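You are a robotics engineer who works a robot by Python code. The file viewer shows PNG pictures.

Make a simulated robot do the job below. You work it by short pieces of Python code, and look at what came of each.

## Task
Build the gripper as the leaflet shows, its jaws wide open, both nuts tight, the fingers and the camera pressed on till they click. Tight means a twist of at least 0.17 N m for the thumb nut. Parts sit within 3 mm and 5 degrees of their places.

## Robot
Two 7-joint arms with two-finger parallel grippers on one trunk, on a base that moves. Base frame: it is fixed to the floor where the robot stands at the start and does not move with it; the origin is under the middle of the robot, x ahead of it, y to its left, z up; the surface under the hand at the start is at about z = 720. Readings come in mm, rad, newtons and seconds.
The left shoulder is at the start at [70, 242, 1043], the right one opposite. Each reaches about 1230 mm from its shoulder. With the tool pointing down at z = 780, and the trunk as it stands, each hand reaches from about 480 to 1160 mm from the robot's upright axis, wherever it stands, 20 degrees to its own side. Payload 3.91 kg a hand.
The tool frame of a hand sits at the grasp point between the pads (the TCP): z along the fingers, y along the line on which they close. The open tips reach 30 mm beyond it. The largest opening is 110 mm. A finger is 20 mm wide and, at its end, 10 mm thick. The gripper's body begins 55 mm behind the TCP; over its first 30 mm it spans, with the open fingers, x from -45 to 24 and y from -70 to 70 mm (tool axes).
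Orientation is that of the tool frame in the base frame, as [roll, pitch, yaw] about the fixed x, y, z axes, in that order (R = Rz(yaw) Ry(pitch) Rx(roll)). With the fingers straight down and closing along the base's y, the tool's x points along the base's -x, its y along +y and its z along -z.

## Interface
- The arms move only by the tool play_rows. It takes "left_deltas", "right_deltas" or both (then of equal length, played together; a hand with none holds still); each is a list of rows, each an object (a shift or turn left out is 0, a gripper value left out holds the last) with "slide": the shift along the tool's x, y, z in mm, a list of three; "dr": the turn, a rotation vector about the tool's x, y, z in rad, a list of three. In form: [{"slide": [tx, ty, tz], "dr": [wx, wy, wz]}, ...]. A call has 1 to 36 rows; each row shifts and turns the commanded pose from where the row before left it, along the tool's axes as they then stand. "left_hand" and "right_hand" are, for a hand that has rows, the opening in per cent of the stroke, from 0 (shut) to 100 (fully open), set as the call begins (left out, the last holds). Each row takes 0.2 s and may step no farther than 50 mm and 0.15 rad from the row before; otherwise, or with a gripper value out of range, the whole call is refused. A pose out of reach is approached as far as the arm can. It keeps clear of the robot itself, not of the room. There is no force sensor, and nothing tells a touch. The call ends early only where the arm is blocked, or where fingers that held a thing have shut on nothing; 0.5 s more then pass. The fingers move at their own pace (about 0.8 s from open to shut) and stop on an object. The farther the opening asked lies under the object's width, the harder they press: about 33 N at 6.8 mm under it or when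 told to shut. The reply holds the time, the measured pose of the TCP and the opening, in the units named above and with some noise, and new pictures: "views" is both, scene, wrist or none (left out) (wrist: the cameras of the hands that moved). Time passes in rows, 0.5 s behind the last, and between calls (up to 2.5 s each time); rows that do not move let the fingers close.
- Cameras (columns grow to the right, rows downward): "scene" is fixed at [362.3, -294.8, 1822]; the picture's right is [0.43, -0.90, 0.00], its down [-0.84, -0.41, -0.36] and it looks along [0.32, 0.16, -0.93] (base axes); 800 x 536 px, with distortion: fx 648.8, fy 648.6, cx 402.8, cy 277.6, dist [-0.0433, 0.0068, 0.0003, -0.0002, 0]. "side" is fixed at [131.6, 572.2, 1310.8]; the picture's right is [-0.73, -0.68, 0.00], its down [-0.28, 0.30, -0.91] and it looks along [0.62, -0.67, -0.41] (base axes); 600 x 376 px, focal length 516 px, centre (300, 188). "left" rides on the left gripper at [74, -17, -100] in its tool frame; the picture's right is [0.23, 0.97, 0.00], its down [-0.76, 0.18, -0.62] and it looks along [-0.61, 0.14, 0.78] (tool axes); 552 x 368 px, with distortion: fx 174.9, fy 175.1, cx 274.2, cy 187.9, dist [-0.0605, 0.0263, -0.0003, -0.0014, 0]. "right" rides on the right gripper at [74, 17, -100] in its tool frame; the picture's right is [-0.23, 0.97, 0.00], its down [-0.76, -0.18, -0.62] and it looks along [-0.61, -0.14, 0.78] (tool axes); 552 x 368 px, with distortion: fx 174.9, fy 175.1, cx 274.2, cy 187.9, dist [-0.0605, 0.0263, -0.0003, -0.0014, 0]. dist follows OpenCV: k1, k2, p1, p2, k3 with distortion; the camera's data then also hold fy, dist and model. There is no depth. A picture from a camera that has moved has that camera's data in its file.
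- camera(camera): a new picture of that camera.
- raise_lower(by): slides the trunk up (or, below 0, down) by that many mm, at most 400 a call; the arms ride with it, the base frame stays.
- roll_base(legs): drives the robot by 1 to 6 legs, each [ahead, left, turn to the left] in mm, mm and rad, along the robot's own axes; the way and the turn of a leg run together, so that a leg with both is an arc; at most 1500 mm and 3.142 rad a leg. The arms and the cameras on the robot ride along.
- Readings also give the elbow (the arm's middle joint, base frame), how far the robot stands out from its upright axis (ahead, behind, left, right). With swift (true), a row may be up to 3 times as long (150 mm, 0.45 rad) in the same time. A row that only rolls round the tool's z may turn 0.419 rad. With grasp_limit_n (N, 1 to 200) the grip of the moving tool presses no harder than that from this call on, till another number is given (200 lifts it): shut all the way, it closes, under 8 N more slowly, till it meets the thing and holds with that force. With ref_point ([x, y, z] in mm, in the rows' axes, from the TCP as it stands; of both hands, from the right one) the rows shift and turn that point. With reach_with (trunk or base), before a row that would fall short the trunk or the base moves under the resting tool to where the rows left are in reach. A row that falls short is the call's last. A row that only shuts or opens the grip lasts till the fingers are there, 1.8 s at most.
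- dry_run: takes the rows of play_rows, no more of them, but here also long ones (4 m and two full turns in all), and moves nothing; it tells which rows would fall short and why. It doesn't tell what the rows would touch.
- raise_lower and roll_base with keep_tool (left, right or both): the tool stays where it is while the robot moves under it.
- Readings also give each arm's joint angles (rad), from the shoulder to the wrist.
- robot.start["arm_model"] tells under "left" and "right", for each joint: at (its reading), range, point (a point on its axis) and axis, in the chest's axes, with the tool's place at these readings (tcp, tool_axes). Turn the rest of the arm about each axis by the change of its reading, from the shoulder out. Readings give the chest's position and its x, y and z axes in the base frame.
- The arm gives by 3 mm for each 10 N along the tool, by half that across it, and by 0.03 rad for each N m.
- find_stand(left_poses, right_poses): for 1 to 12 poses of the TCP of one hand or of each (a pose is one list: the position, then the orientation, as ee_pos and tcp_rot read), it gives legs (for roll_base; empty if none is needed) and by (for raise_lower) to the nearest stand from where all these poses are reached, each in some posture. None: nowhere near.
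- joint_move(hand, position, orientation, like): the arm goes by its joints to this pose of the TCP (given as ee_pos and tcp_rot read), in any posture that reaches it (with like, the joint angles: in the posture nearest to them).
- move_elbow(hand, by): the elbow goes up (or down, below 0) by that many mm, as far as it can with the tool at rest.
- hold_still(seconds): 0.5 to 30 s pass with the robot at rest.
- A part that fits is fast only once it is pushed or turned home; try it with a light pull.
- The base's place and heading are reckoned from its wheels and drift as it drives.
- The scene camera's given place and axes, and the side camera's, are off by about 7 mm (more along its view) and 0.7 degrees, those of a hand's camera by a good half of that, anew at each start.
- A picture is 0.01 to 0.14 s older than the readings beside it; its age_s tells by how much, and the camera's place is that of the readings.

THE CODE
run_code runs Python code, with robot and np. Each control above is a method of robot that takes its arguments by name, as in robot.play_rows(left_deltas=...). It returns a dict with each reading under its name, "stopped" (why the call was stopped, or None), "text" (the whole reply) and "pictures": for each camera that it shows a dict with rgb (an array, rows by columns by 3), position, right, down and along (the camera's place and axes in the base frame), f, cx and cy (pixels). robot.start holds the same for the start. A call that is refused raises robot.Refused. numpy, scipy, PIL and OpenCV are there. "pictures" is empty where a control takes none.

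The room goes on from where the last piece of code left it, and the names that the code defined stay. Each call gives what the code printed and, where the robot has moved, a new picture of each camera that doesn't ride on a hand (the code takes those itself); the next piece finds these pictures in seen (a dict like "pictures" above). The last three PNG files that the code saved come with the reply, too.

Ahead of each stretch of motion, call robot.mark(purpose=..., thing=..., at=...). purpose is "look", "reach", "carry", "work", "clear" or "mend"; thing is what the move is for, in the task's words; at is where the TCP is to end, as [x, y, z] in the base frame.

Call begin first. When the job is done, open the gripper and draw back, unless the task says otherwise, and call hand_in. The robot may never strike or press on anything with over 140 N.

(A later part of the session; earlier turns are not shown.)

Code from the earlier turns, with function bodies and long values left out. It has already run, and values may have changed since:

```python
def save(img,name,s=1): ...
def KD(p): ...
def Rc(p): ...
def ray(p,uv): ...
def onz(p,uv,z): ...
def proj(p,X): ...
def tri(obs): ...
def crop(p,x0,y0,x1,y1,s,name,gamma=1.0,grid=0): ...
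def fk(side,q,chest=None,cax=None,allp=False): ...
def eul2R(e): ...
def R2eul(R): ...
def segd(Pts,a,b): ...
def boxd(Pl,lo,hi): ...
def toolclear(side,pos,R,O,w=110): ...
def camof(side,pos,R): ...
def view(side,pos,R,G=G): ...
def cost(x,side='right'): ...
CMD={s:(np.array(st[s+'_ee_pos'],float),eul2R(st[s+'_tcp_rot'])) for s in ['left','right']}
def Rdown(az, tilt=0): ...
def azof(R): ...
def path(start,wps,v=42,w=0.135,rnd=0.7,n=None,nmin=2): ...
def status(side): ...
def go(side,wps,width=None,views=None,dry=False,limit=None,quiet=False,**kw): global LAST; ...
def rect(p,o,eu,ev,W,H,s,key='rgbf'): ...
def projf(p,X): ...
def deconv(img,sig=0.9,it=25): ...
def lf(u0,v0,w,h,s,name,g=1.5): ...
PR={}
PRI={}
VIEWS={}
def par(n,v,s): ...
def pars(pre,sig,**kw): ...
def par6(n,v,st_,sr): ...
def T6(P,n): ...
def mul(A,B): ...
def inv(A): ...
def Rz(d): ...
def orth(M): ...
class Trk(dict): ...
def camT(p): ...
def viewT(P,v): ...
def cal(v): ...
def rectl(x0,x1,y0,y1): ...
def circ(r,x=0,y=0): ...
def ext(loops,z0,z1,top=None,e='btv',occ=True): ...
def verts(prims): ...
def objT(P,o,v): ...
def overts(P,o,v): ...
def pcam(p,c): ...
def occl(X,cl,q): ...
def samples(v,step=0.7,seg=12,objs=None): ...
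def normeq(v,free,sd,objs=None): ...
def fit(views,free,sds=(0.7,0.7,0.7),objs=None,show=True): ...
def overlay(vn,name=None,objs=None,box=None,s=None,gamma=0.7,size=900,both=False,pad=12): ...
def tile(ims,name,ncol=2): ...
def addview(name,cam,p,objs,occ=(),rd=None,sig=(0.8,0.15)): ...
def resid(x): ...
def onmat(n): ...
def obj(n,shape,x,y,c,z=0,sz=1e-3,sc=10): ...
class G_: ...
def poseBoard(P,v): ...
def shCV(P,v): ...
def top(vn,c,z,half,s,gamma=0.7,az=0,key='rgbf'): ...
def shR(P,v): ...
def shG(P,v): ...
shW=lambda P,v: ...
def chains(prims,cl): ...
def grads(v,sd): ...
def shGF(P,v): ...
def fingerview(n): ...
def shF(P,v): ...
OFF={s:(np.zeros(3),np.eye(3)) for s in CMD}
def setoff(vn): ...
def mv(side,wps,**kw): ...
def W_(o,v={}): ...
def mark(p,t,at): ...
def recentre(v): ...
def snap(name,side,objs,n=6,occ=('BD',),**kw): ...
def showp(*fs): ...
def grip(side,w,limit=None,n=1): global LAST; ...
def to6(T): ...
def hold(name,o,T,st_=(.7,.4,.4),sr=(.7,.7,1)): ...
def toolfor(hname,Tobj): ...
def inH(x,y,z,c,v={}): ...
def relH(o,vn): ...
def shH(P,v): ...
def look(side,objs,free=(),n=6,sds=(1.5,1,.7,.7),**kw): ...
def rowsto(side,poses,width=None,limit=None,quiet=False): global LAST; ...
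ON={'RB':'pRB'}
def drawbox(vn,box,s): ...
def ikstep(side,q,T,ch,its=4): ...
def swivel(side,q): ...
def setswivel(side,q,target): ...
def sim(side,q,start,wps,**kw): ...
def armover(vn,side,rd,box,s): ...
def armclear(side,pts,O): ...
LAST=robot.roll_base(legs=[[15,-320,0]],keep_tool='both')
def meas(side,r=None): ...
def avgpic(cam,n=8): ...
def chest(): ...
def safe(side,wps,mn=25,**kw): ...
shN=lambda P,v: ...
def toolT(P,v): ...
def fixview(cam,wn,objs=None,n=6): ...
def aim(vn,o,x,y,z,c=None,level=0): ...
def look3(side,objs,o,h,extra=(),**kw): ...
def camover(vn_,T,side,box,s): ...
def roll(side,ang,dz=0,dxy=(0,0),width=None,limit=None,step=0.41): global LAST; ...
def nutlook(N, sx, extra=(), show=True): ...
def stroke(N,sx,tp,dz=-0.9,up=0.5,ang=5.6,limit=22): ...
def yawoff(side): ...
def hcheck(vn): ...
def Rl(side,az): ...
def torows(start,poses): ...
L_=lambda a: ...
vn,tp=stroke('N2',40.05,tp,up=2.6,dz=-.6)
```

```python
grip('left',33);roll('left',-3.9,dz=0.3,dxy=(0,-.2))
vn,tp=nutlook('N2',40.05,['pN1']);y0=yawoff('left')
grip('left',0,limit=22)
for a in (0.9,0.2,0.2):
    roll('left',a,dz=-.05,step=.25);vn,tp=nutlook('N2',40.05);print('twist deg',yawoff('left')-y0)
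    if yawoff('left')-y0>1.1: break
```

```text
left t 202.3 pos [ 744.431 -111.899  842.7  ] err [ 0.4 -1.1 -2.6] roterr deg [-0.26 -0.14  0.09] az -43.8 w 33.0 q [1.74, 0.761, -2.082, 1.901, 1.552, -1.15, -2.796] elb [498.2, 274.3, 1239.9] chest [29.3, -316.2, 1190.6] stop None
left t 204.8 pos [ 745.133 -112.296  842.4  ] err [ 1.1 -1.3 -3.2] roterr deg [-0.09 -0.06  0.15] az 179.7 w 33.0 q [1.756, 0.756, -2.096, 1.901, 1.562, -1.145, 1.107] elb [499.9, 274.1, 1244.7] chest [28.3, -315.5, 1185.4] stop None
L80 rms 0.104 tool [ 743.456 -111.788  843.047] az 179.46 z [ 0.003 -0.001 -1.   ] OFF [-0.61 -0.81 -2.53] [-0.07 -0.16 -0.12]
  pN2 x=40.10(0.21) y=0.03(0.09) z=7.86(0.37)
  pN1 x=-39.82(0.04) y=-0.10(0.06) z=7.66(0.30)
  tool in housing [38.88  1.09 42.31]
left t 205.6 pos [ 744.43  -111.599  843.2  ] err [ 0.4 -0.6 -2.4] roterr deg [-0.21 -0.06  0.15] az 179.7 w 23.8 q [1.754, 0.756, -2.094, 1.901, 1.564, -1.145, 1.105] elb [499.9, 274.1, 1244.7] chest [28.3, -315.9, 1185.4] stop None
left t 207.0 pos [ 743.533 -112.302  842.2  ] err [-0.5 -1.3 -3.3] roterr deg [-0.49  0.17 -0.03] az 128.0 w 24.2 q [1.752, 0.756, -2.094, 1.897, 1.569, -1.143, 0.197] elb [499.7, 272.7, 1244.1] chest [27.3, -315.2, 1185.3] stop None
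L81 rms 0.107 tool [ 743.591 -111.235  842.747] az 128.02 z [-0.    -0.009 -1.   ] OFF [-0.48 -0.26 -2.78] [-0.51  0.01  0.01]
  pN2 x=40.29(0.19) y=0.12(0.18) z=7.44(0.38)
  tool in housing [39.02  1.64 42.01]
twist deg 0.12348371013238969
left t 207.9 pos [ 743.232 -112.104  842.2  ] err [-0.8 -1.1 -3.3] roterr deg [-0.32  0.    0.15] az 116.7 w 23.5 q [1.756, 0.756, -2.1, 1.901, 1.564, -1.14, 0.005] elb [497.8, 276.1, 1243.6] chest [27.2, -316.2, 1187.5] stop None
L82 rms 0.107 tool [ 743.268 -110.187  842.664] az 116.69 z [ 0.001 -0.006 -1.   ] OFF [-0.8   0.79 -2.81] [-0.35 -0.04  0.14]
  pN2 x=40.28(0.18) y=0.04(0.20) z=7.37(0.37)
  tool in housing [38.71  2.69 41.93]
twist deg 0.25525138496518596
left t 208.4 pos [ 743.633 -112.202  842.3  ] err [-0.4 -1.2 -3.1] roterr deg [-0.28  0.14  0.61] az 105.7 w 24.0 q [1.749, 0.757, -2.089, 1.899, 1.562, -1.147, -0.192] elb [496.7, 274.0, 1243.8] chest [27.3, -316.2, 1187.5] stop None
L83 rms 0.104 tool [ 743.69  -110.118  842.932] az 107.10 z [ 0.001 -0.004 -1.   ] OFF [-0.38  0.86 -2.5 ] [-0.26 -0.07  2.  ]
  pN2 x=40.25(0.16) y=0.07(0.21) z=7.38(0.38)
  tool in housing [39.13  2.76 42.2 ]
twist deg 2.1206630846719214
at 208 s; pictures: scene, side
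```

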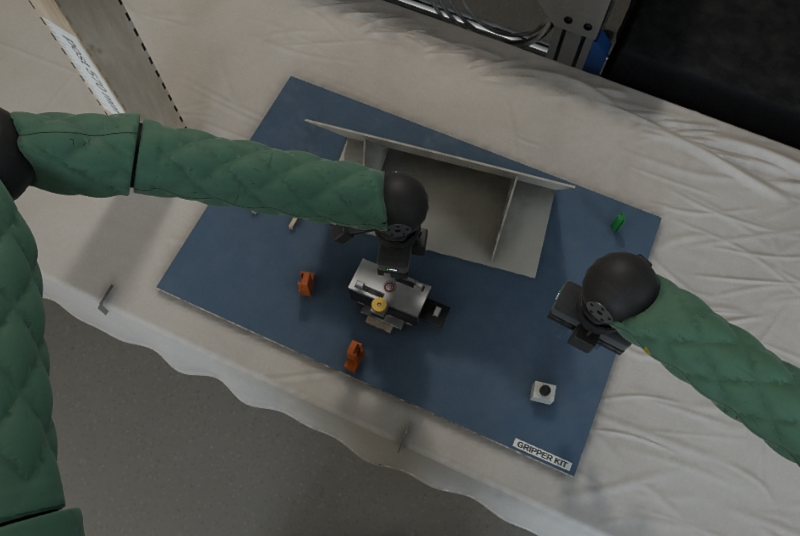

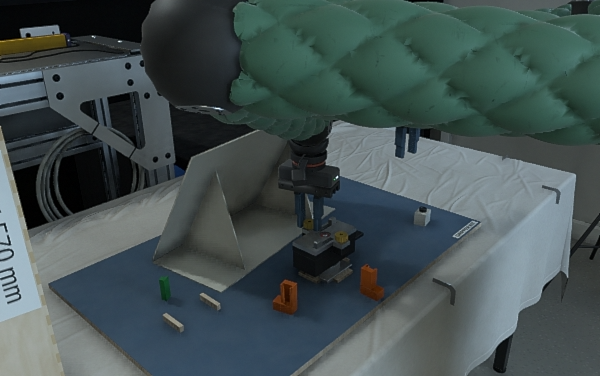

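```python
hcheck(vn);a0=azof(toolT(PR,VIEWS[vn])[1])
p0=CMD['left'][0]+OFF['left'][0];mark('clear','thumb nut',p0+[0,0,35]);grip('left',38)
vn,tp=nutlook('N2',40.05,['pN1','pCV','pRA','pRB']);hcheck(vn);print('spring-back',a0-azof(toolT(PR,VIEWS[vn])[1]))
showp('f','O1','O2')
```

```text
H x=705.02(0.05) y=-112.94(0.05) z=70.73(0.06) c=0.86(0.03)
tool [ 744.058 -109.938  842.85 ] az 107.19 z [-0.001 -0.003 -1.   ] OFF [-0.01  1.04 -2.58] [-0.18  0.07  2.09]
left t 208.9 pos [ 743.63  -111.602  842.7  ] err [-0.4 -0.6 -2.7] roterr deg [-0.3   0.01  0.03] az 105.1 w 38.1 q [1.749, 0.759, -2.089, 1.899, 1.564, -1.147, -0.202] elb [496.7, 274.0, 1243.8] chest [27.0, -316.3, 1187.6] stop None
L84 rms 0.093 tool [ 744.308 -110.196  843.257] az 105.18 z [-0.002 -0.003 -1.   ] OFF [ 0.24  0.78 -2.17] [-0.18  0.1   0.09]
  pN2 x=39.96(0.13) y=0.02(0.20) z=7.77(0.34)
  pN1 x=-39.78(0.12) y=0.02(0.15) z=7.82(0.27)
  pCV x=0.11(0.07) y=-0.66(0.08) z=-0.23(0.12) c=179.94(0.05)
  pRA x=-18.99(0.13) y=44.69(0.14) z=-10.58(0.46) c=-90.18(0.49)
  pRB x=19.11(0.68) y=-44.74(1.00) z=-10.71(0.50) c=90.15(0.70)
  tool in housing [39.32  2.16 42.6 ]
  H x=705.02(0.05) y=-112.90(0.05) z=70.81(0.06) c=0.88(0.03)
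tool [ 744.291 -110.158  843.314] az 105.19 z [-0.002 -0.003 -1.   ] OFF [ 0.22  0.82 -2.11] [-0.18  0.09  0.1 ]
spring-back 1.9955595454270423
  f xb=10.48(0.03) xf=10.50(2.00) hy=11.76(0.02) fy=26.83(0.05) fh=17.78(0.06) h=55.73(0.06) xt=4.00(2.00) gx=-0.23(0.05) g0=9.82(0.11) g1=6.04(0.04) xu=10.23(0.04) xg=6.53(0.04)
  O1 x=664.81(0.25) y=33.95(0.26) c=105.29(0.11)
  O2 x=589.85(0.24) y=-103.92(0.25) c=-90.35(0.10)
at 209 s; pictures: scene, side
```

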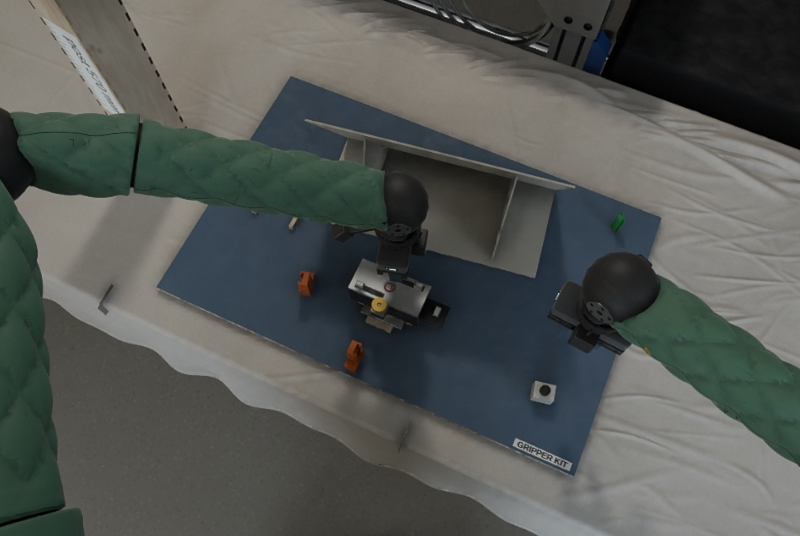

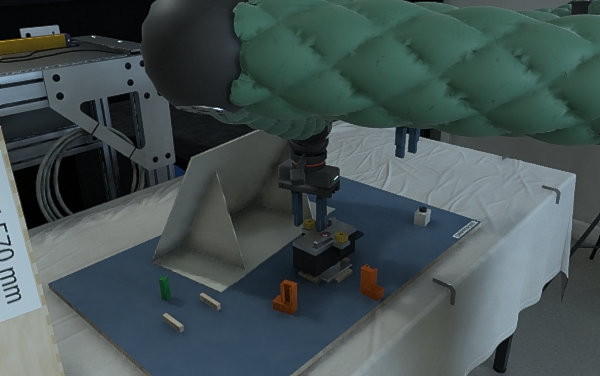

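```python
OFF['left']=(np.array([0,-1,-1.]),np.eye(3));p0=CMD['left'][0]+OFF['left'][0]
T=W_('O1');t=T[0]+T[1]@[-.5,0,49.3];Rg=Rdown(PR['O1.c'])
wp=[(p0+[0,0,30],Rdown(105),18),([700,-20,872],Rg),(t+[0,0,70],Rg,30),(t+[0,0,47],Rg,20)]
safe('left',wp);mark('reach','finger',t);mv('left',wp,width=40)
OBH=['CV','BE','RA','RB','H','M','SB','O2','O1','N1','N2']
vn=look('left',OBH+['W1','W2'],on=ON,sds=(2.5,2,1.5,1,.7,.7));print(t)
overlay(vn,'a.png',box=(100,40,452,240),s=4)
```

```text
9 rows, clear [194.  70. 284.  46.] margins [1.15 1.16 0.38 0.45 1.28 0.82 2.68] q7 end -0.32
left t 211.5 pos [664.964  35.597 824.1  ] err [ 0.   1.1 -3.1] roterr deg [-0.36 -0.   -0.28] az 105.0 w 41.0 q [1.744, 1.08, -2.122, 2.053, 1.447, -1.173, -0.335] elb [367.2, 387.0, 1214.3] chest [27.1, -314.1, 1185.7] stop None
L85 rms 0.111 tool [665.481  37.27  824.079] az 105.06 z [ 0.    -0.007 -1.   ] OFF [ 0.54  2.81 -3.15] [-0.38 -0.03 -0.23]
[664.941  33.464 779.228]
at 212 s; pictures: scene, side, a.png
```

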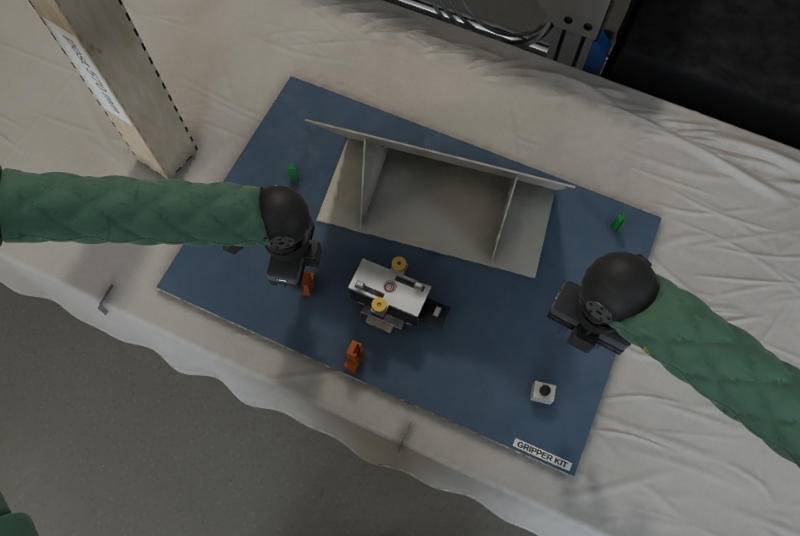

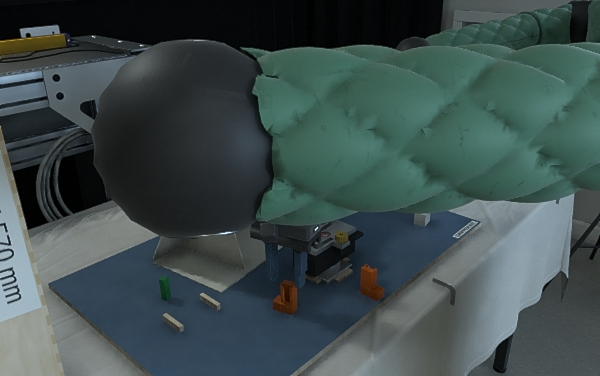

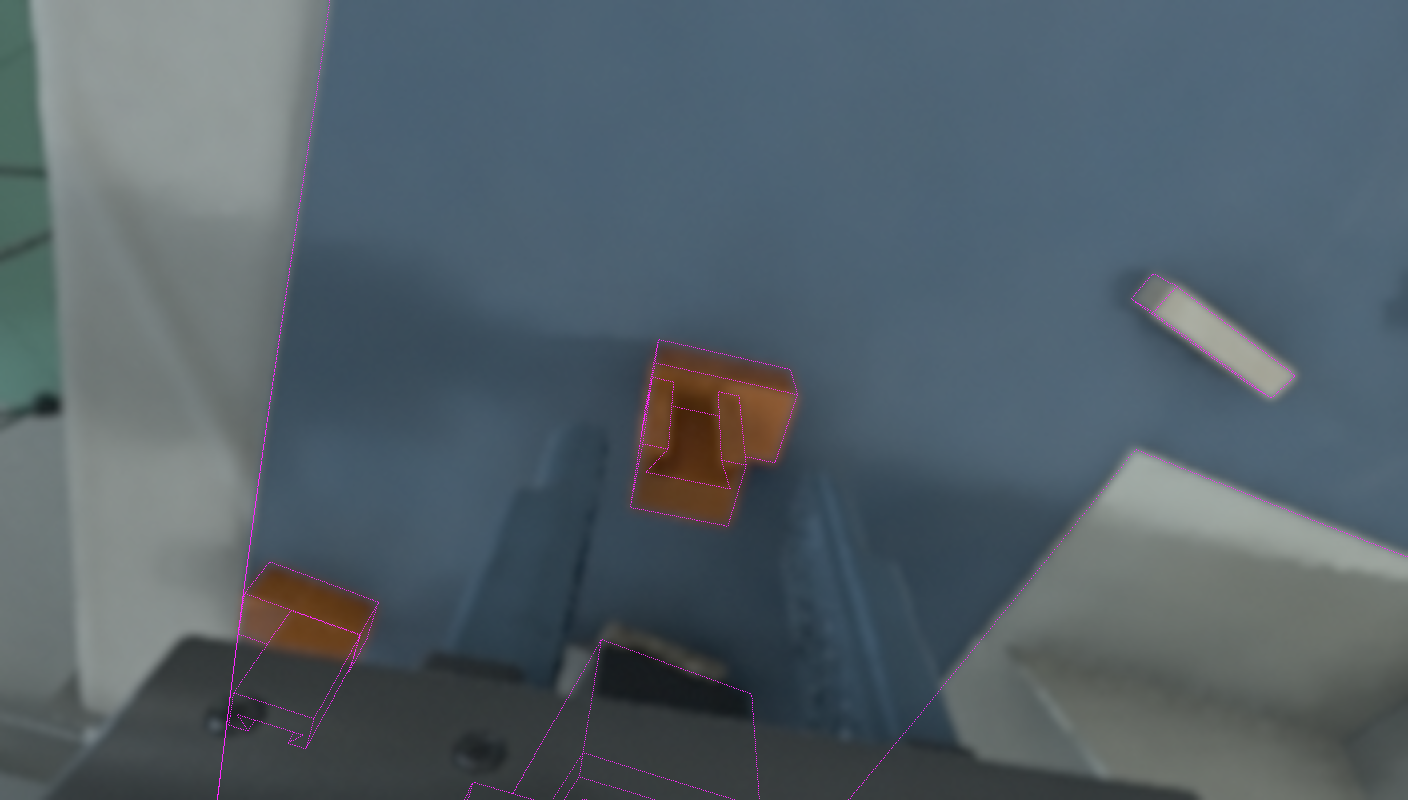

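```python
mv('left',[(t+[0,0,34],Rg,14),(t+[0,0,.5],Rg)],v=18)
ob=['O1','O2','M','SB','W2','H']
vn=look('left',ob,on=ON);print(t)
grip('left',0,limit=200);hold('hO1','O1',toolT(PR,VIEWS[vn]),st_=(1,.5,.4),sr=(.5,.5,1));par('hO1.y',-.2,.5)
assert 20<LAST['left_gripper_width']<26
vn=look('left',ob,['hO1'],held={'O1':'hO1'},on=ON);vg=vn
def seatF(rk):
    T=T6(PR,rk);p=T[0]+T[1]@[0,19.1,0];return p[0],p[1],PR[rk+'.c']
fx,fy,fc=seatF('pRB');fy=-44.95;print(fx,fy,fc)
Th=toolfor('hO1',inH(fx,fy,26.5,fc))
pc=CMD['left'][0]+OFF['left'][0];OFF['left']=(OFF['left'][0]+[-.5,-.5,0],OFF['left'][1])
wp=[(pc+[0,0,60],Rg,28),([675,0,893],Rdown(102)),(Th[0]+[0,20,22],Th[1]),(Th[0]+[0,0,12],Th[1],20),(Th[0],Th[1],10)]
safe('left',wp);mark('carry','finger',Th[0]-[0,0,18]);mv('left',wp)
vn=look3('left',OBH,'O1','hO1',['pRB','pRA'],sds=(2.5,2,1.5,1,.7,.7))
tile([overlay(vn,objs=['CV','RA','RB','H','BE','N1','N2','O1'],size=800),overlay(vn+'sc',box=(360,250,460,340),s=8)],'a.png')
```

```text
left t 212.8 pos [664.385  30.295 779.9  ] err [-0.  -0.4 -3. ] roterr deg [-0.06 -0.09  0.01] az 105.5 w 41.0 q [1.674, 1.049, -2.129, 2.023, 1.389, -1.127, -0.298] elb [383.8, 380.1, 1195.0] chest [27.4, -314.2, 1185.7] stop None
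L86 rms 0.116 tool [665.331  32.339 780.017] az 105.55 z [ 0.001  0.004 -1.   ] OFF [ 0.93  1.68 -2.86] [-0.15 -0.06  0.03]
[664.941  33.464 779.228]
left t 213.7 pos [664.384  30.595 780.3  ] err [-0.  -0.1 -2.6] roterr deg [-0.17 -0.12  0.01] az 105.5 w 23.3 q [1.674, 1.049, -2.129, 2.023, 1.391, -1.127, -0.3] elb [383.8, 380.1, 1195.0] chest [27.4, -314.2, 1185.7] stop None
hO1 [  1.508   0.152 -50.095   0.092   0.206  -0.259]
L87 rms 0.108 tool [664.959  32.286 780.221] az 105.61 z [ 0.003  0.004 -1.   ] OFF [ 0.56  1.63 -2.66] [-0.14 -0.19  0.09]
  hO1 x=1.39(0.17) y=-0.10(0.18) z=-49.97(0.32) a=0.06(0.24) b=0.08(0.23) c=0.07(0.36)
   O1 in housing frame [-37.94 147.36 -70.48   0.14  -0.13 104.81]
0.010705591411515059 -44.95 90.15112901549936
11 rows, clear [199. 119. 286.  89.] margins [1.17 1.13 0.44 0.44 1.3  0.75 2.65] q7 end -0.31
left t 216.3 pos [ 705.326 -162.649  877.8  ] err [-0.2 -2.2 -2.1] roterr deg [ 0.06 -0.04  0.17] az 91.0 w 23.4 q [1.759, 0.726, -2.023, 1.997, 1.557, -1.218, -0.312] elb [509.3, 258.2, 1248.7] chest [27.9, -316.7, 1183.6] stop None
L88 rms 0.099 tool [ 705.727 -161.117  877.6  ] az 91.16 z [-0.     0.006 -1.   ] OFF [ 0.19 -0.68 -2.26] [ 0.11 -0.12  0.29]
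  hO1 x=0.80(0.17) y=-0.16(0.17) z=-50.37(0.31) a=-0.01(0.23) b=0.31(0.21) c=-0.53(0.38)
   O1 in housing frame [  0.11 -47.13  26.49   0.02  -0.    89.75]
   with fixed cameras [  0.12 -47.1   26.62  -0.06  -0.    89.99]
  hO1 x=0.82(0.16) y=-0.17(0.16) z=-50.25(0.25) a=-0.01(0.21) b=0.39(0.19) c=-0.30(0.36)
  pRB x=18.61(0.41) y=-44.51(0.44) z=-10.80(0.35) c=90.10(0.68)
  pRA x=-19.07(0.11) y=44.78(0.08) z=-10.96(0.22) c=-90.00(0.58)
tool [ 705.729 -161.107  877.613] az 91.16 z [-0.     0.006 -1.   ] OFF [ 0.2  -0.67 -2.25] [ 0.11 -0.12  0.29]
at 216 s; pictures: scene, side, a.png
```

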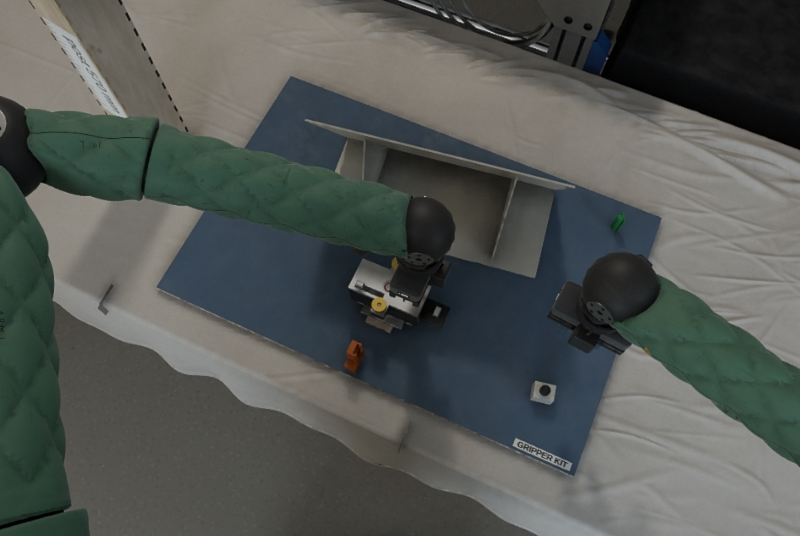

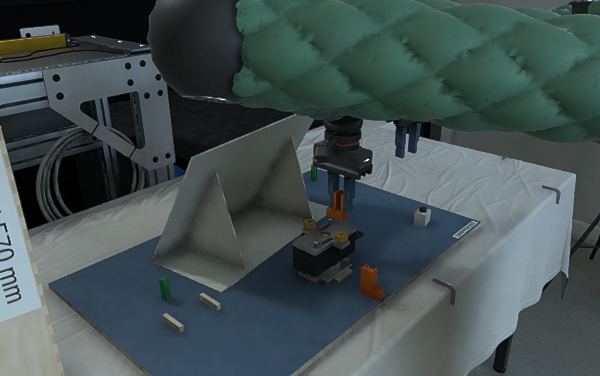

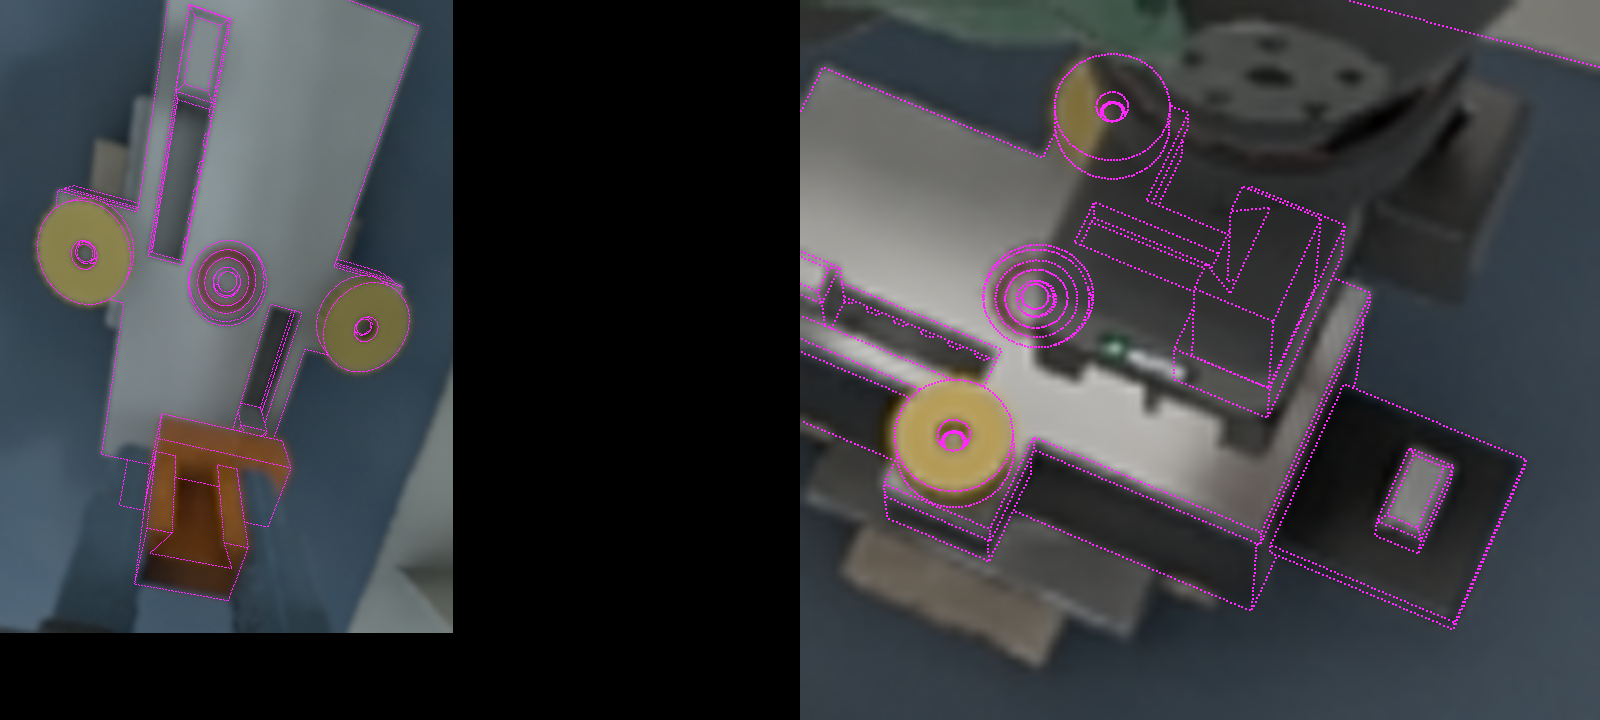

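```python
PR['pRB.x']=19.1;PR['pRB.y']=-44.85
rowsto('left',[aim(vn,'O1',0,-44.9,z,90.05) for z in (25,23,22)])
vn=look3('left',OBH,'O1','hO1');x=relH('O1',vn)
if np.hypot(x[0],x[1]+44.9)<1.2:
    rowsto('left',[aim(vn,'O1',.2*x[0],-44.9+.2*(x[1]+44.9),z,90.05) for z in (21.3,19.5,17,15)])
    vn=look3('left',OBH,'O1','hO1',['pRA'])
```

```text
left t 217.1 pos [ 705.416 -160.049  872.8  ] err [ 0.  -1.8 -2.4] roterr deg [ 0.06 -0.15  0.1 ] az 91.0 w 23.4 q [1.754, 0.731, -2.025, 1.995, 1.548, -1.215, -0.316] elb [508.2, 260.8, 1245.1] chest [27.8, -316.9, 1183.6] stop None
L89 rms 0.097 tool [ 705.484 -158.092  872.905] az 91.10 z [-0.001  0.007 -1.   ] OFF [ 0.11  0.15 -2.34] [ 0.17 -0.11  0.16]
  hO1 x=0.91(0.17) y=-0.17(0.17) z=-50.31(0.32) a=0.02(0.23) b=0.27(0.21) c=-0.40(0.40)
   O1 in housing frame [ -0.09 -43.93  21.86   0.13   0.04  89.82]
   with fixed cameras [ -0.14 -43.84  22.15  -0.01   0.11  90.01]
  hO1 x=1.00(0.15) y=-0.11(0.16) z=-50.04(0.24) a=0.09(0.22) b=0.40(0.19) c=-0.21(0.38)
tool [ 705.485 -158.088  872.92 ] az 91.10 z [-0.001  0.007 -1.   ] OFF [ 0.11  0.15 -2.32] [ 0.17 -0.11  0.16]
left t 218.4 pos [ 704.514 -159.653  864.3  ] err [-1.  -0.6 -3.8] roterr deg [ 0.06 -0.04  0.06] az 91.0 w 23.4 q [1.744, 0.728, -2.028, 1.991, 1.539, -1.21, -0.314] elb [509.8, 262.4, 1240.2] chest [28.0, -316.7, 1183.5] stop None
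L90 rms 0.099 tool [ 705.842 -157.898  864.83 ] az 91.15 z [-0.     0.006 -1.   ] OFF [ 0.34  1.19 -3.26] [ 0.13 -0.12  0.18]
  hO1 x=1.11(0.18) y=-0.08(0.17) z=-50.17(0.32) a=0.12(0.23) b=0.21(0.22) c=-0.20(0.42)
   O1 in housing frame [  0.2  -43.58  13.93   0.14   0.13  90.07]
   with fixed cameras [  0.22 -43.51  14.1    0.07   0.07  90.09]
  hO1 x=1.18(0.16) y=-0.11(0.16) z=-50.00(0.27) a=0.07(0.22) b=0.28(0.21) c=-0.18(0.41)
  pRA x=-19.07(0.09) y=44.76(0.08) z=-10.95(0.23) c=-90.10(0.53)
tool [ 705.843 -157.897  864.837] az 91.15 z [-0.     0.006 -1.   ] OFF [ 0.34  1.19 -3.26] [ 0.13 -0.12  0.18]
at 218 s; pictures: scene, side
```

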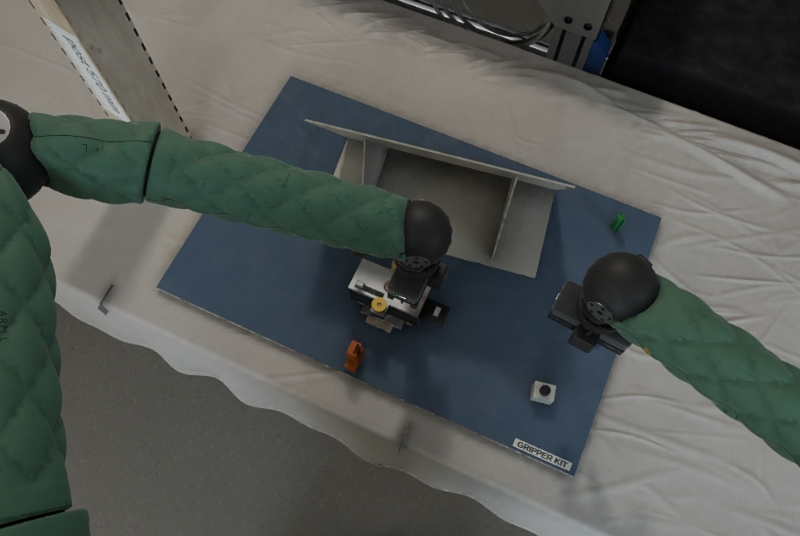

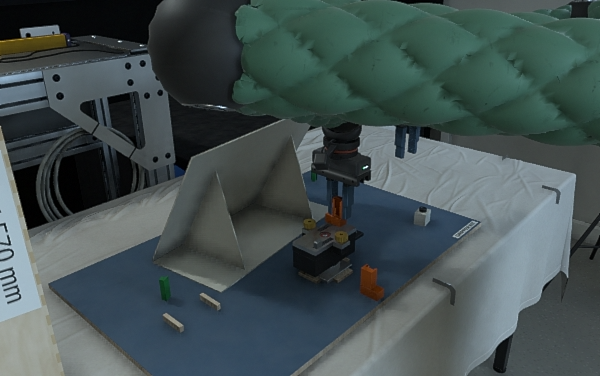

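```python
mark('work','finger',aim(vn,'O1',0,-44.7,8.5)[0]);zfree=OFF['left'][0][2]
rowsto('left',[aim(vn,'O1',0.05,-44.7,z,90.05) for z in (12.5,10.5,8.5,6.5,5)])
vn=look3('left',OBH,'O1','hO1',['pRA']);print('force N',(OFF['left'][0][2]-zfree)/.3)
```

```text
left t 219.5 pos [ 705.422 -161.549  860.1  ] err [ 0.1 -1.3  1.1] roterr deg [-0.05 -0.11  0.05] az 91.0 w 23.4 q [1.733, 0.724, -2.028, 1.988, 1.529, -1.204, -0.309] elb [509.5, 259.6, 1237.4] chest [27.4, -316.9, 1183.7] stop None
L91 rms 0.099 tool [ 705.755 -159.842  859.633] az 91.15 z [ 0.002  0.008 -1.   ] OFF [0.41 0.43 0.64] [ 0.23 -0.24  0.22]
  hO1 x=1.23(0.17) y=-0.17(0.18) z=-50.08(0.32) a=0.06(0.24) b=0.18(0.22) c=0.14(0.44)
   O1 in housing frame [  0.28 -45.31   8.82   0.27  -0.06  90.41]
   with fixed cameras [  0.25 -45.24   9.09   0.13  -0.05  90.49]
  hO1 x=1.32(0.16) y=-0.14(0.17) z=-49.82(0.26) a=0.07(0.23) b=0.32(0.20) c=0.22(0.42)
  pRA x=-19.03(0.08) y=44.72(0.08) z=-11.05(0.22) c=-90.20(0.51)
tool [ 705.755 -159.846  859.637] az 91.15 z [ 0.002  0.008 -1.   ] OFF [0.41 0.43 0.64] [ 0.23 -0.24  0.22]
force N 12.994184905833967
at 220 s; pictures: scene, side
```

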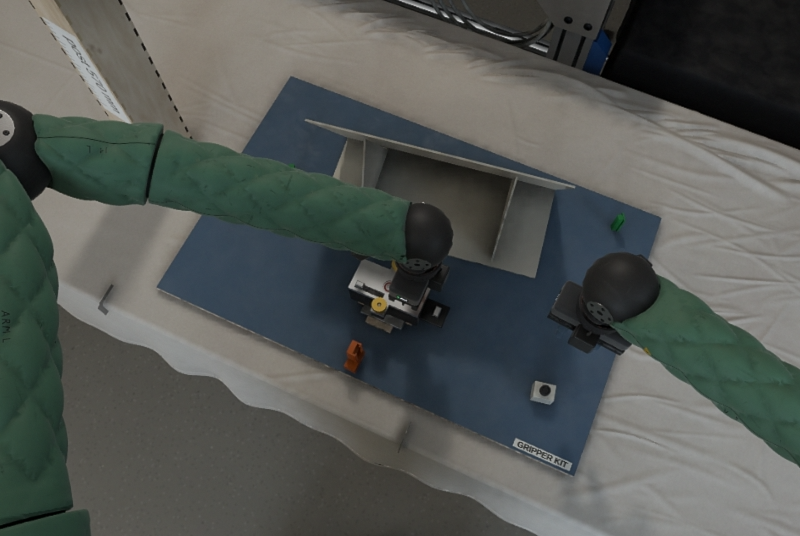

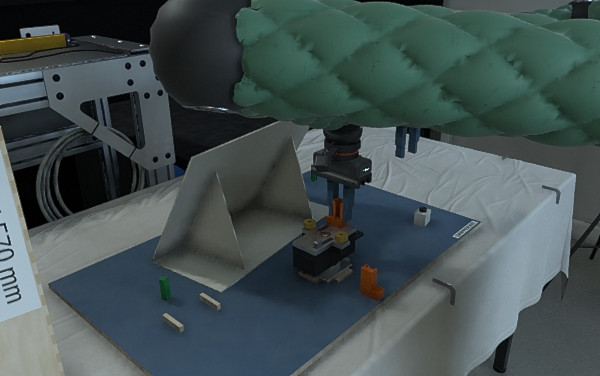

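```python
c0=CMD['left'];rowsto('left',[(c0[0]+[0,.2,-d],c0[1]) for d in (2,4,5.5)])
vn=look3('left',OBH,'O1','hO1',['pRA']);print('force N',(OFF['left'][0][2]-zfree)/.3)
```

```text
left t 220.3 pos [ 705.123 -161.75   860.   ] err [-0.2 -1.7  6.5] roterr deg [ 0.07 -0.45  0.11] az 91.0 w 23.4 q [1.731, 0.724, -2.028, 1.986, 1.524, -1.204, -0.309] elb [510.3, 258.7, 1238.3] chest [26.2, -316.4, 1184.6] stop None
L92 rms 0.101 tool [ 705.498 -159.811  859.202] az 91.16 z [ 0.005  0.009 -1.   ] OFF [0.15 0.26 5.71] [ 0.28 -0.43  0.23]
  hO1 x=1.23(0.17) y=-0.14(0.18) z=-50.08(0.32) a=0.09(0.23) b=0.18(0.22) c=0.23(0.41)
   O1 in housing frame [  0.16 -45.24   8.4    0.33  -0.22  90.52]
   with fixed cameras [  0.14 -45.15   8.68   0.19  -0.22  90.53]
  hO1 x=1.33(0.15) y=-0.12(0.17) z=-49.81(0.25) a=0.09(0.23) b=0.31(0.20) c=0.25(0.40)
  pRA x=-19.00(0.09) y=44.69(0.08) z=-11.01(0.23) c=-90.23(0.55)
tool [ 705.499 -159.807  859.213] az 91.16 z [ 0.005  0.009 -1.   ] OFF [0.15 0.27 5.72] [ 0.28 -0.43  0.23]
force N 29.915837370717405
at 220 s; pictures: scene, side
```

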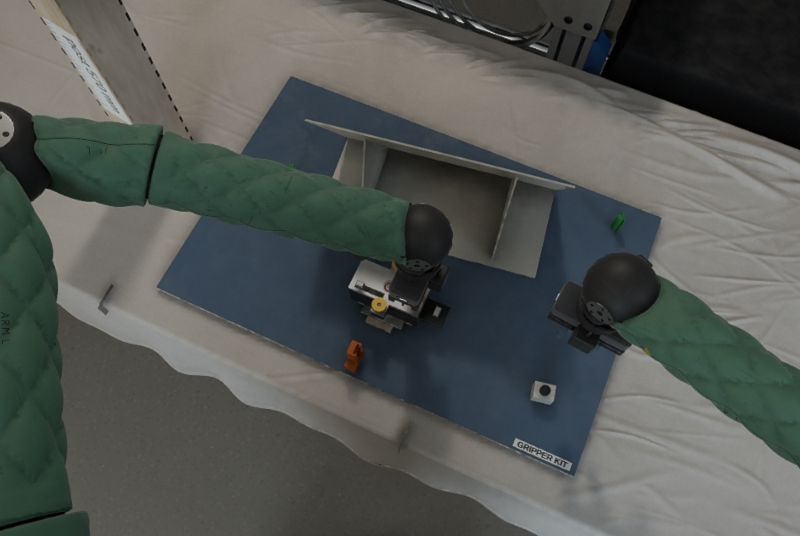

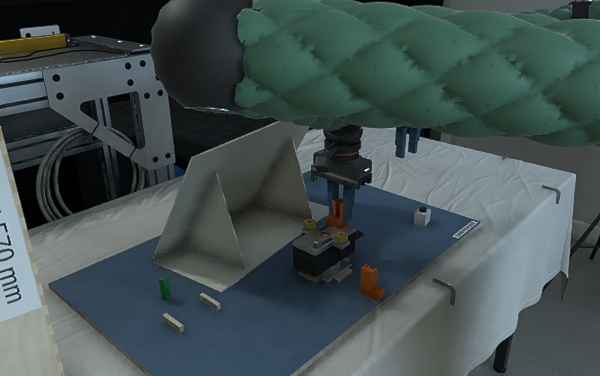

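```python
c0=CMD['left'];rowsto('left',[(c0[0]+[0,0,d],c0[1]) for d in (4,8,10.5,12.2)])
def pullcheck(side,o,h,objs):
    vn=look(side,objs,[h],held={o:h},on=ON);sn=fixview('scene',vn);dn=fixview('side',vn)
    par6('Hp',[PR['H.'+k] for k in 'xyzabc'],2,2)
    for n in (vn,sn,dn): VIEWS[n]['at']={'H':'Hp'}
    fit([vn,sn,dn],[vn,h,'Hp'],sds=(1,1,.7,.7),show=False);showp('Hp','H');setoff(vn);print('rel',relH(o,vn));return vn
vn=pullcheck('left','O1','hO1',OBH);print('force N',(OFF['left'][0][2]-zfree)/.3)
```

```text
left t 221.3 pos [ 704.522 -161.553  860.4  ] err [-0.8 -1.5 -5.3] roterr deg [0.   0.02 0.05] az 91.0 w 23.4 q [1.731, 0.73, -2.023, 1.991, 1.531, -1.21, -0.311] elb [507.9, 259.6, 1234.9] chest [29.0, -315.4, 1183.2] stop None
L93 rms 0.099 tool [ 705.754 -159.01   859.955] az 91.13 z [-0.002  0.007 -1.   ] OFF [ 0.41  1.06 -5.74] [ 0.15 -0.03  0.21]
  hO1 x=1.23(0.17) y=-0.04(0.18) z=-50.06(0.32) a=0.13(0.23) b=0.22(0.22) c=0.03(0.43)
   O1 in housing frame [ -0.03 -44.56   9.17   0.15   0.22  90.28]
  Hp x=704.98(0.06) y=-112.93(0.06) z=70.73(0.07) a=-0.00(0.08) b=0.09(0.09) c=0.84(0.04)
  H x=705.02(0.05) y=-112.90(0.05) z=70.81(0.06) c=0.88(0.03)
tool [ 705.704 -159.018  859.921] az 91.12 z [-0.002  0.006 -1.   ] OFF [ 0.36  1.06 -5.77] [ 0.14 -0.04  0.19]
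rel [ -0.064 -44.492   9.448  -0.007   0.16   90.307]
force N -8.391134188477736
at 221 s; pictures: scene, side
```

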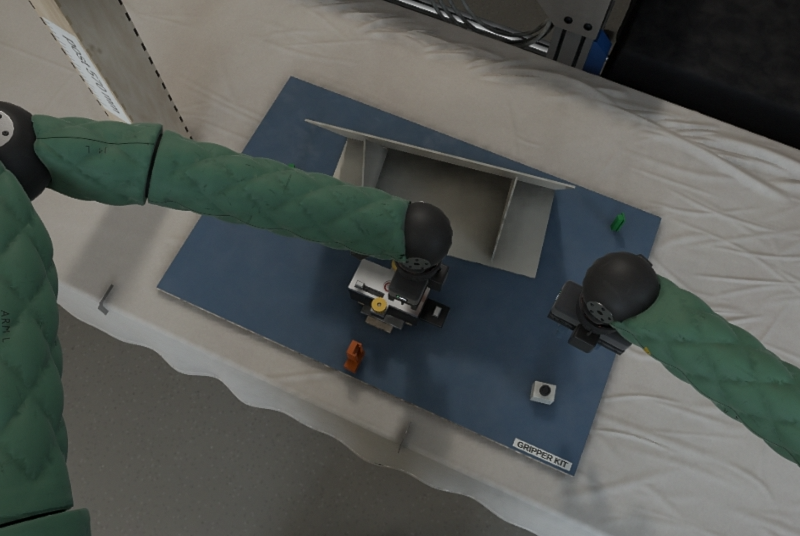

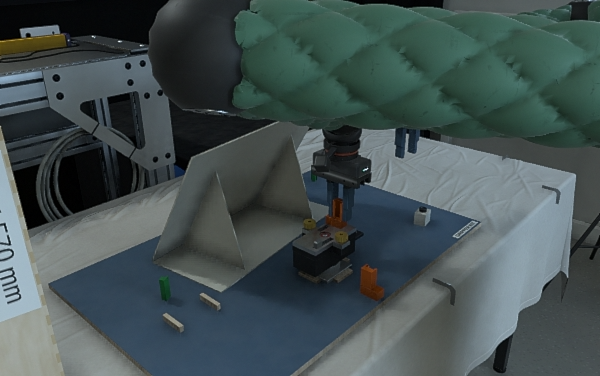

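```python
OFF['left']=(np.array([0.3,1,-3.]),np.eye(3));p0=CMD['left'][0]+OFF['left'][0]
mark('clear','finger',p0+[0,0,50]);grip('left',40)
par6('pO1',[0,-44.8,8.7,0,0,90],[.7,1.5,1],[1e-3,1e-3,1]);ON['O1']='pO1'
vn=look('left',OBH,['pO1','pRA'],on=ON)
T=W_('O2');t=T[0]+T[1]@[-.5,0,49.5];Rg=Rdown(PR['O2.c']+180)
wp=[(p0+[0,0,52],Rdown(91),22),([630,-125,895],Rg),(t+[0,0,75],Rg,30),(t+[0,0,47],Rg,20)]
safe('left',wp);mark('reach','finger',t);mv('left',wp,width=40)
vn=look('left',OBH,on=ON,sds=(2.5,2,1.5,1,.7,.7));print(t)
overlay(vn,'a.png',box=(100,40,552,240),s=3)
```

```text
left t 222.1 pos [ 705.118 -160.65   864.7  ] err [-0.2 -0.6 -1. ] roterr deg [-0.11  0.02  0.05] az 91.0 w 40.4 q [1.735, 0.731, -2.019, 1.991, 1.536, -1.211, -0.314] elb [507.0, 262.7, 1237.3] chest [28.1, -317.0, 1183.9] stop None
L94 rms 0.11 tool [ 705.269 -158.129  863.513] az 91.15 z [-0.002  0.004 -1.   ] OFF [-0.07  1.95 -2.18] [-0.01 -0.    0.22]
  pO1 x=-0.19(0.13) y=-43.66(0.21) z=9.28(0.34) c=87.76(0.41)
  pRA x=-18.96(0.10) y=44.75(0.09) z=-10.62(0.47) c=-90.23(0.55)
10 rows, clear [199. 120. 424.  91.] margins [1.17 1.14 0.46 0.26 1.28 0.76 2.68] q7 end -0.22
left t 224.5 pos [ 590.112 -107.091  827.   ] err [ 0.2 -1.7 -1.6] roterr deg [-0.06 -0.09  0.11] az 89.5 w 40.4 q [1.698, 0.895, -2.1, 2.232, 1.353, -1.185, -0.222] elb [448.8, 330.1, 1216.9] chest [27.4, -316.3, 1187.9] stop None
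L95 rms 0.107 tool [ 591.063 -104.388  826.281] az 89.58 z [ 0.001 -0.    -1.   ] OFF [ 1.14  0.98 -2.33] [-0.02 -0.03  0.14]
[ 589.848 -103.421  779.428]
at 225 s; pictures: scene, side, a.png
```

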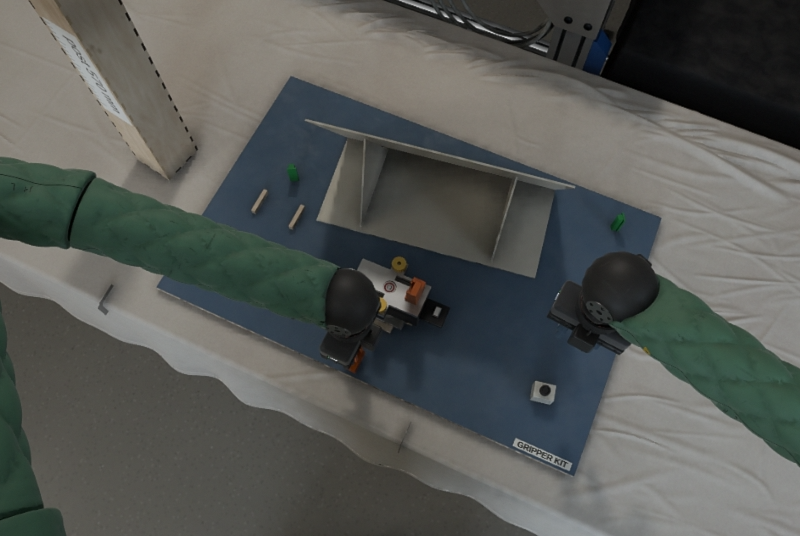

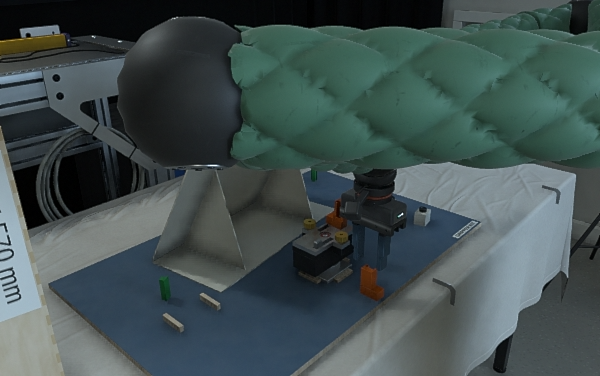

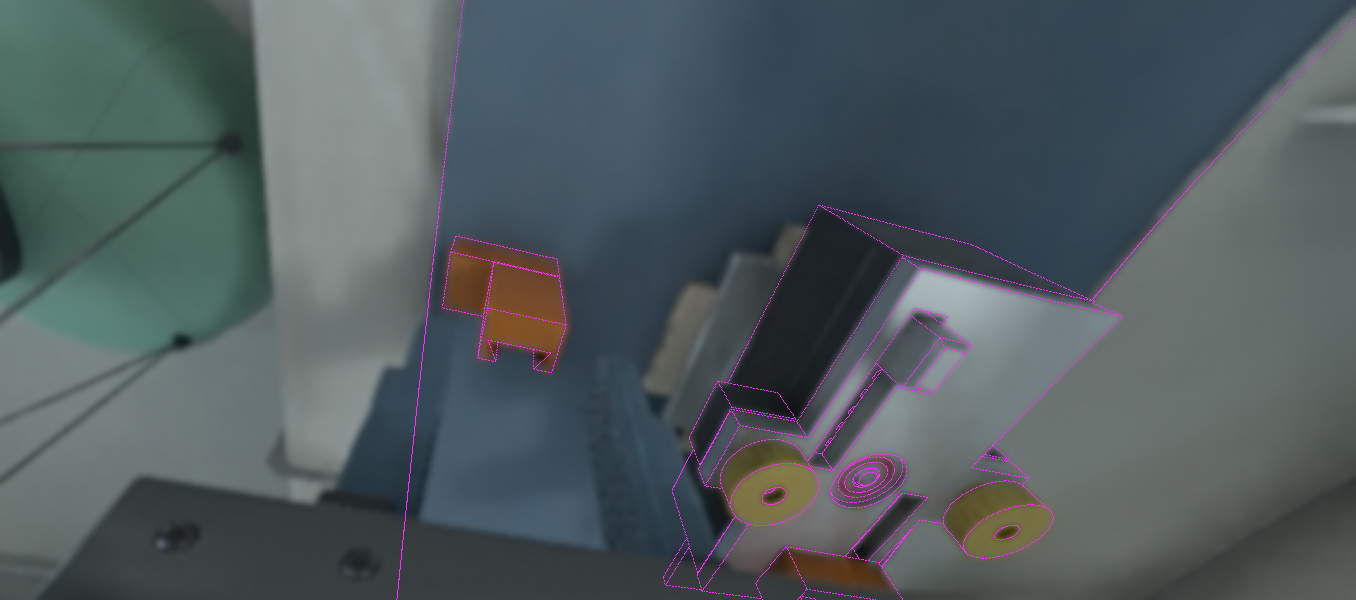

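```python
sn=fixview('scene',vn);dn=fixview('side',vn)
par6('pO1',[0,-44.3,9,0,0,89],[1,1.5,1.5],[2,2,3])
fit([sn,dn,vn],['pO1','pRB','pRA'],objs=['O1','RB','RA'],sds=(1,.7,.7,.7))
fit([sn,dn,vn,'L94'],['pO1','pRB','pRA'],objs=['O1','RB','RA'],sds=(1,.7,.7,.7))
tile([overlay('L94',box=(235,120,325,210),s=7,both=True),overlay(sn,box=(390,265,440,315),s=12,both=True)],'a.png',1)
```

```text
rms {'L95sc': 0.121, 'L95si': 0.132, 'L95': 0.141} last step 0.84 pO1.b
  pO1 x=-0.55(0.20) y=-44.17(0.19) z=8.83(0.19) a=-0.08(0.28) b=-3.89(0.39) c=89.09(0.50)
  pRB x=19.31(0.47) y=-46.09(0.83) z=-10.31(0.39) a=0.00(0.00) b=-0.00(0.00) c=89.67(0.64)
  pRA x=-19.28(0.28) y=45.06(0.14) z=-10.60(0.27) a=0.00(0.00) b=0.00(0.00) c=-92.15(0.36)
rms {'L95sc': 0.109, 'L95si': 0.139, 'L95': 0.143, 'L94': 0.153} last step 0.91 pRB.x
  pO1 x=-0.47(0.11) y=-43.97(0.11) z=8.84(0.12) a=-0.01(0.15) b=-4.54(0.14) c=89.52(0.29)
  pRB x=20.13(0.52) y=-45.34(0.46) z=-10.54(0.49) a=0.00(0.00) b=0.00(0.00) c=89.48(0.68)
  pRA x=-18.63(0.05) y=44.89(0.04) z=-11.10(0.10) a=0.00(0.00) b=0.00(0.00) c=-91.82(0.27)
at 225 s; pictures: a.png
```

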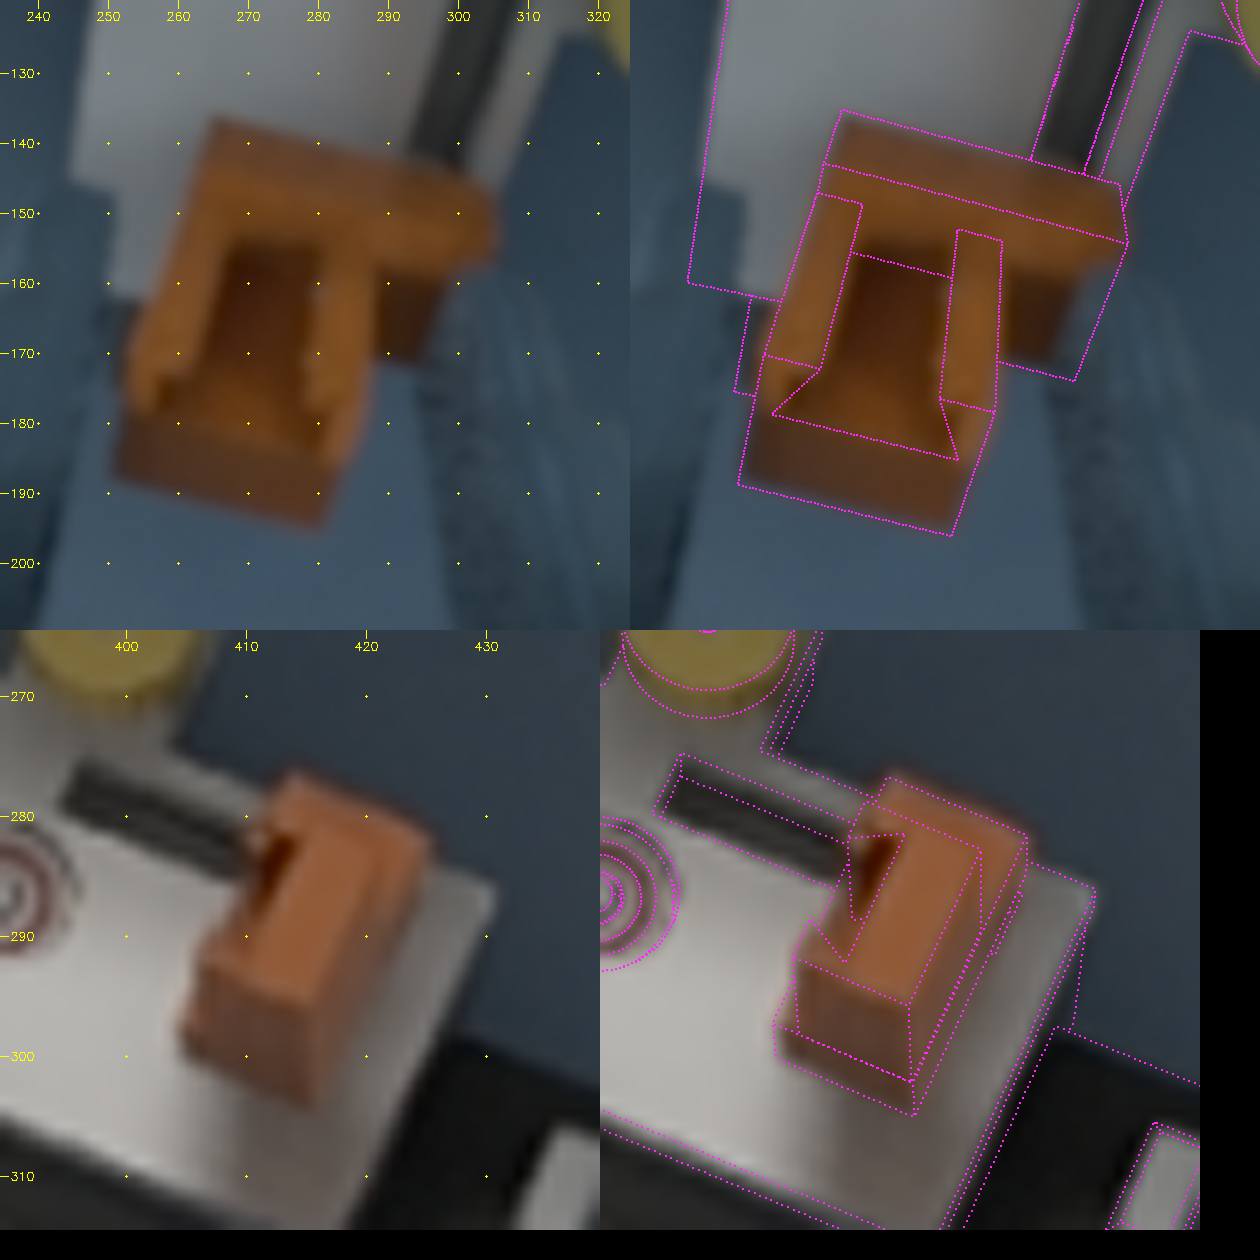

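```python
for k,a in zip('xyzc',(19.1,-44.85,-10.9,90.1)): PR['pRB.'+k]=a
for k,a in zip('xyzc',(-19.05,44.75,-10.9,-90.1)): PR['pRA.'+k]=a
PRI['pO1.b']=(0,6)
for vs in (['L94'],[sn,dn],[sn,dn,vn,'L94']):
    fit(vs,['pO1'],sds=(1,.7,.7,.7,.7,.7));T=T6(PR,'pO1');print('socket',T[0]+T[1]@[0,-19.1,0],'near edge',T[0]+T[1]@[0,11.8,0])
vr=look('right',OBH+['C'],on=ON,sds=(2,1.5,1,.7,.7));fit([sn,vr,'L94'],['pO1'],sds=(1,.7,.7,.7));T=T6(PR,'pO1');print('socket',T[0]+T[1]@[0,-19.1,0],'near edge',T[0]+T[1]@[0,11.8,0])
tile([overlay(n,objs=['O1','CV'],box=(318,195,358,235),s=11,both=True) for n in ('L92si','L93si',dn)]+[overlay(vr,objs=['O1'],size=440,both=True)],'a.png',2)
```

```text
rms {'L94': 0.105} last step 0.00 pO1.a
  pO1 x=-0.47(0.16) y=-43.54(0.16) z=9.72(0.33) a=-0.39(0.23) b=-4.67(0.18) c=89.82(0.38)
socket [ 18.569 -43.598  11.277] near edge [-12.228 -43.511   8.759]
rms {'L95sc': 0.106, 'L95si': 0.119} last step 0.00 pO1.z
  pO1 x=-0.55(0.24) y=-44.37(0.23) z=8.81(0.33) a=-0.33(0.30) b=-4.65(0.34) c=89.10(0.53)
socket [ 18.488 -44.665  10.363] near edge [-12.307 -44.188   7.856]
rms {'L95sc': 0.106, 'L95si': 0.119, 'L95': 0.106, 'L94': 0.105} last step 0.00 pO1.c
  pO1 x=-0.43(0.12) y=-43.94(0.11) z=8.87(0.13) a=0.01(0.15) b=-4.60(0.14) c=89.62(0.29)
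socket [ 18.607 -44.064  10.398] near edge [-12.193 -43.858   7.922]
R96 rms 0.108 tool [ 719.459 -416.097  918.604] az -5.02 z [ 0.006  0.    -1.   ] OFF [ 0.66  1.   -0.1 ] [ 0.07  0.07 -0.03]
rms {'L95sc': 0.106, 'R96': 0.108, 'L94': 0.105} last step 0.00 pO1.a
  pO1 x=-0.44(0.10) y=-43.85(0.11) z=8.87(0.07) a=0.12(0.14) b=-4.63(0.13) c=89.54(0.24)
socket [ 18.595 -44.003  10.418] near edge [-12.203 -43.752   7.922]
at 225 s; pictures: a.png
```

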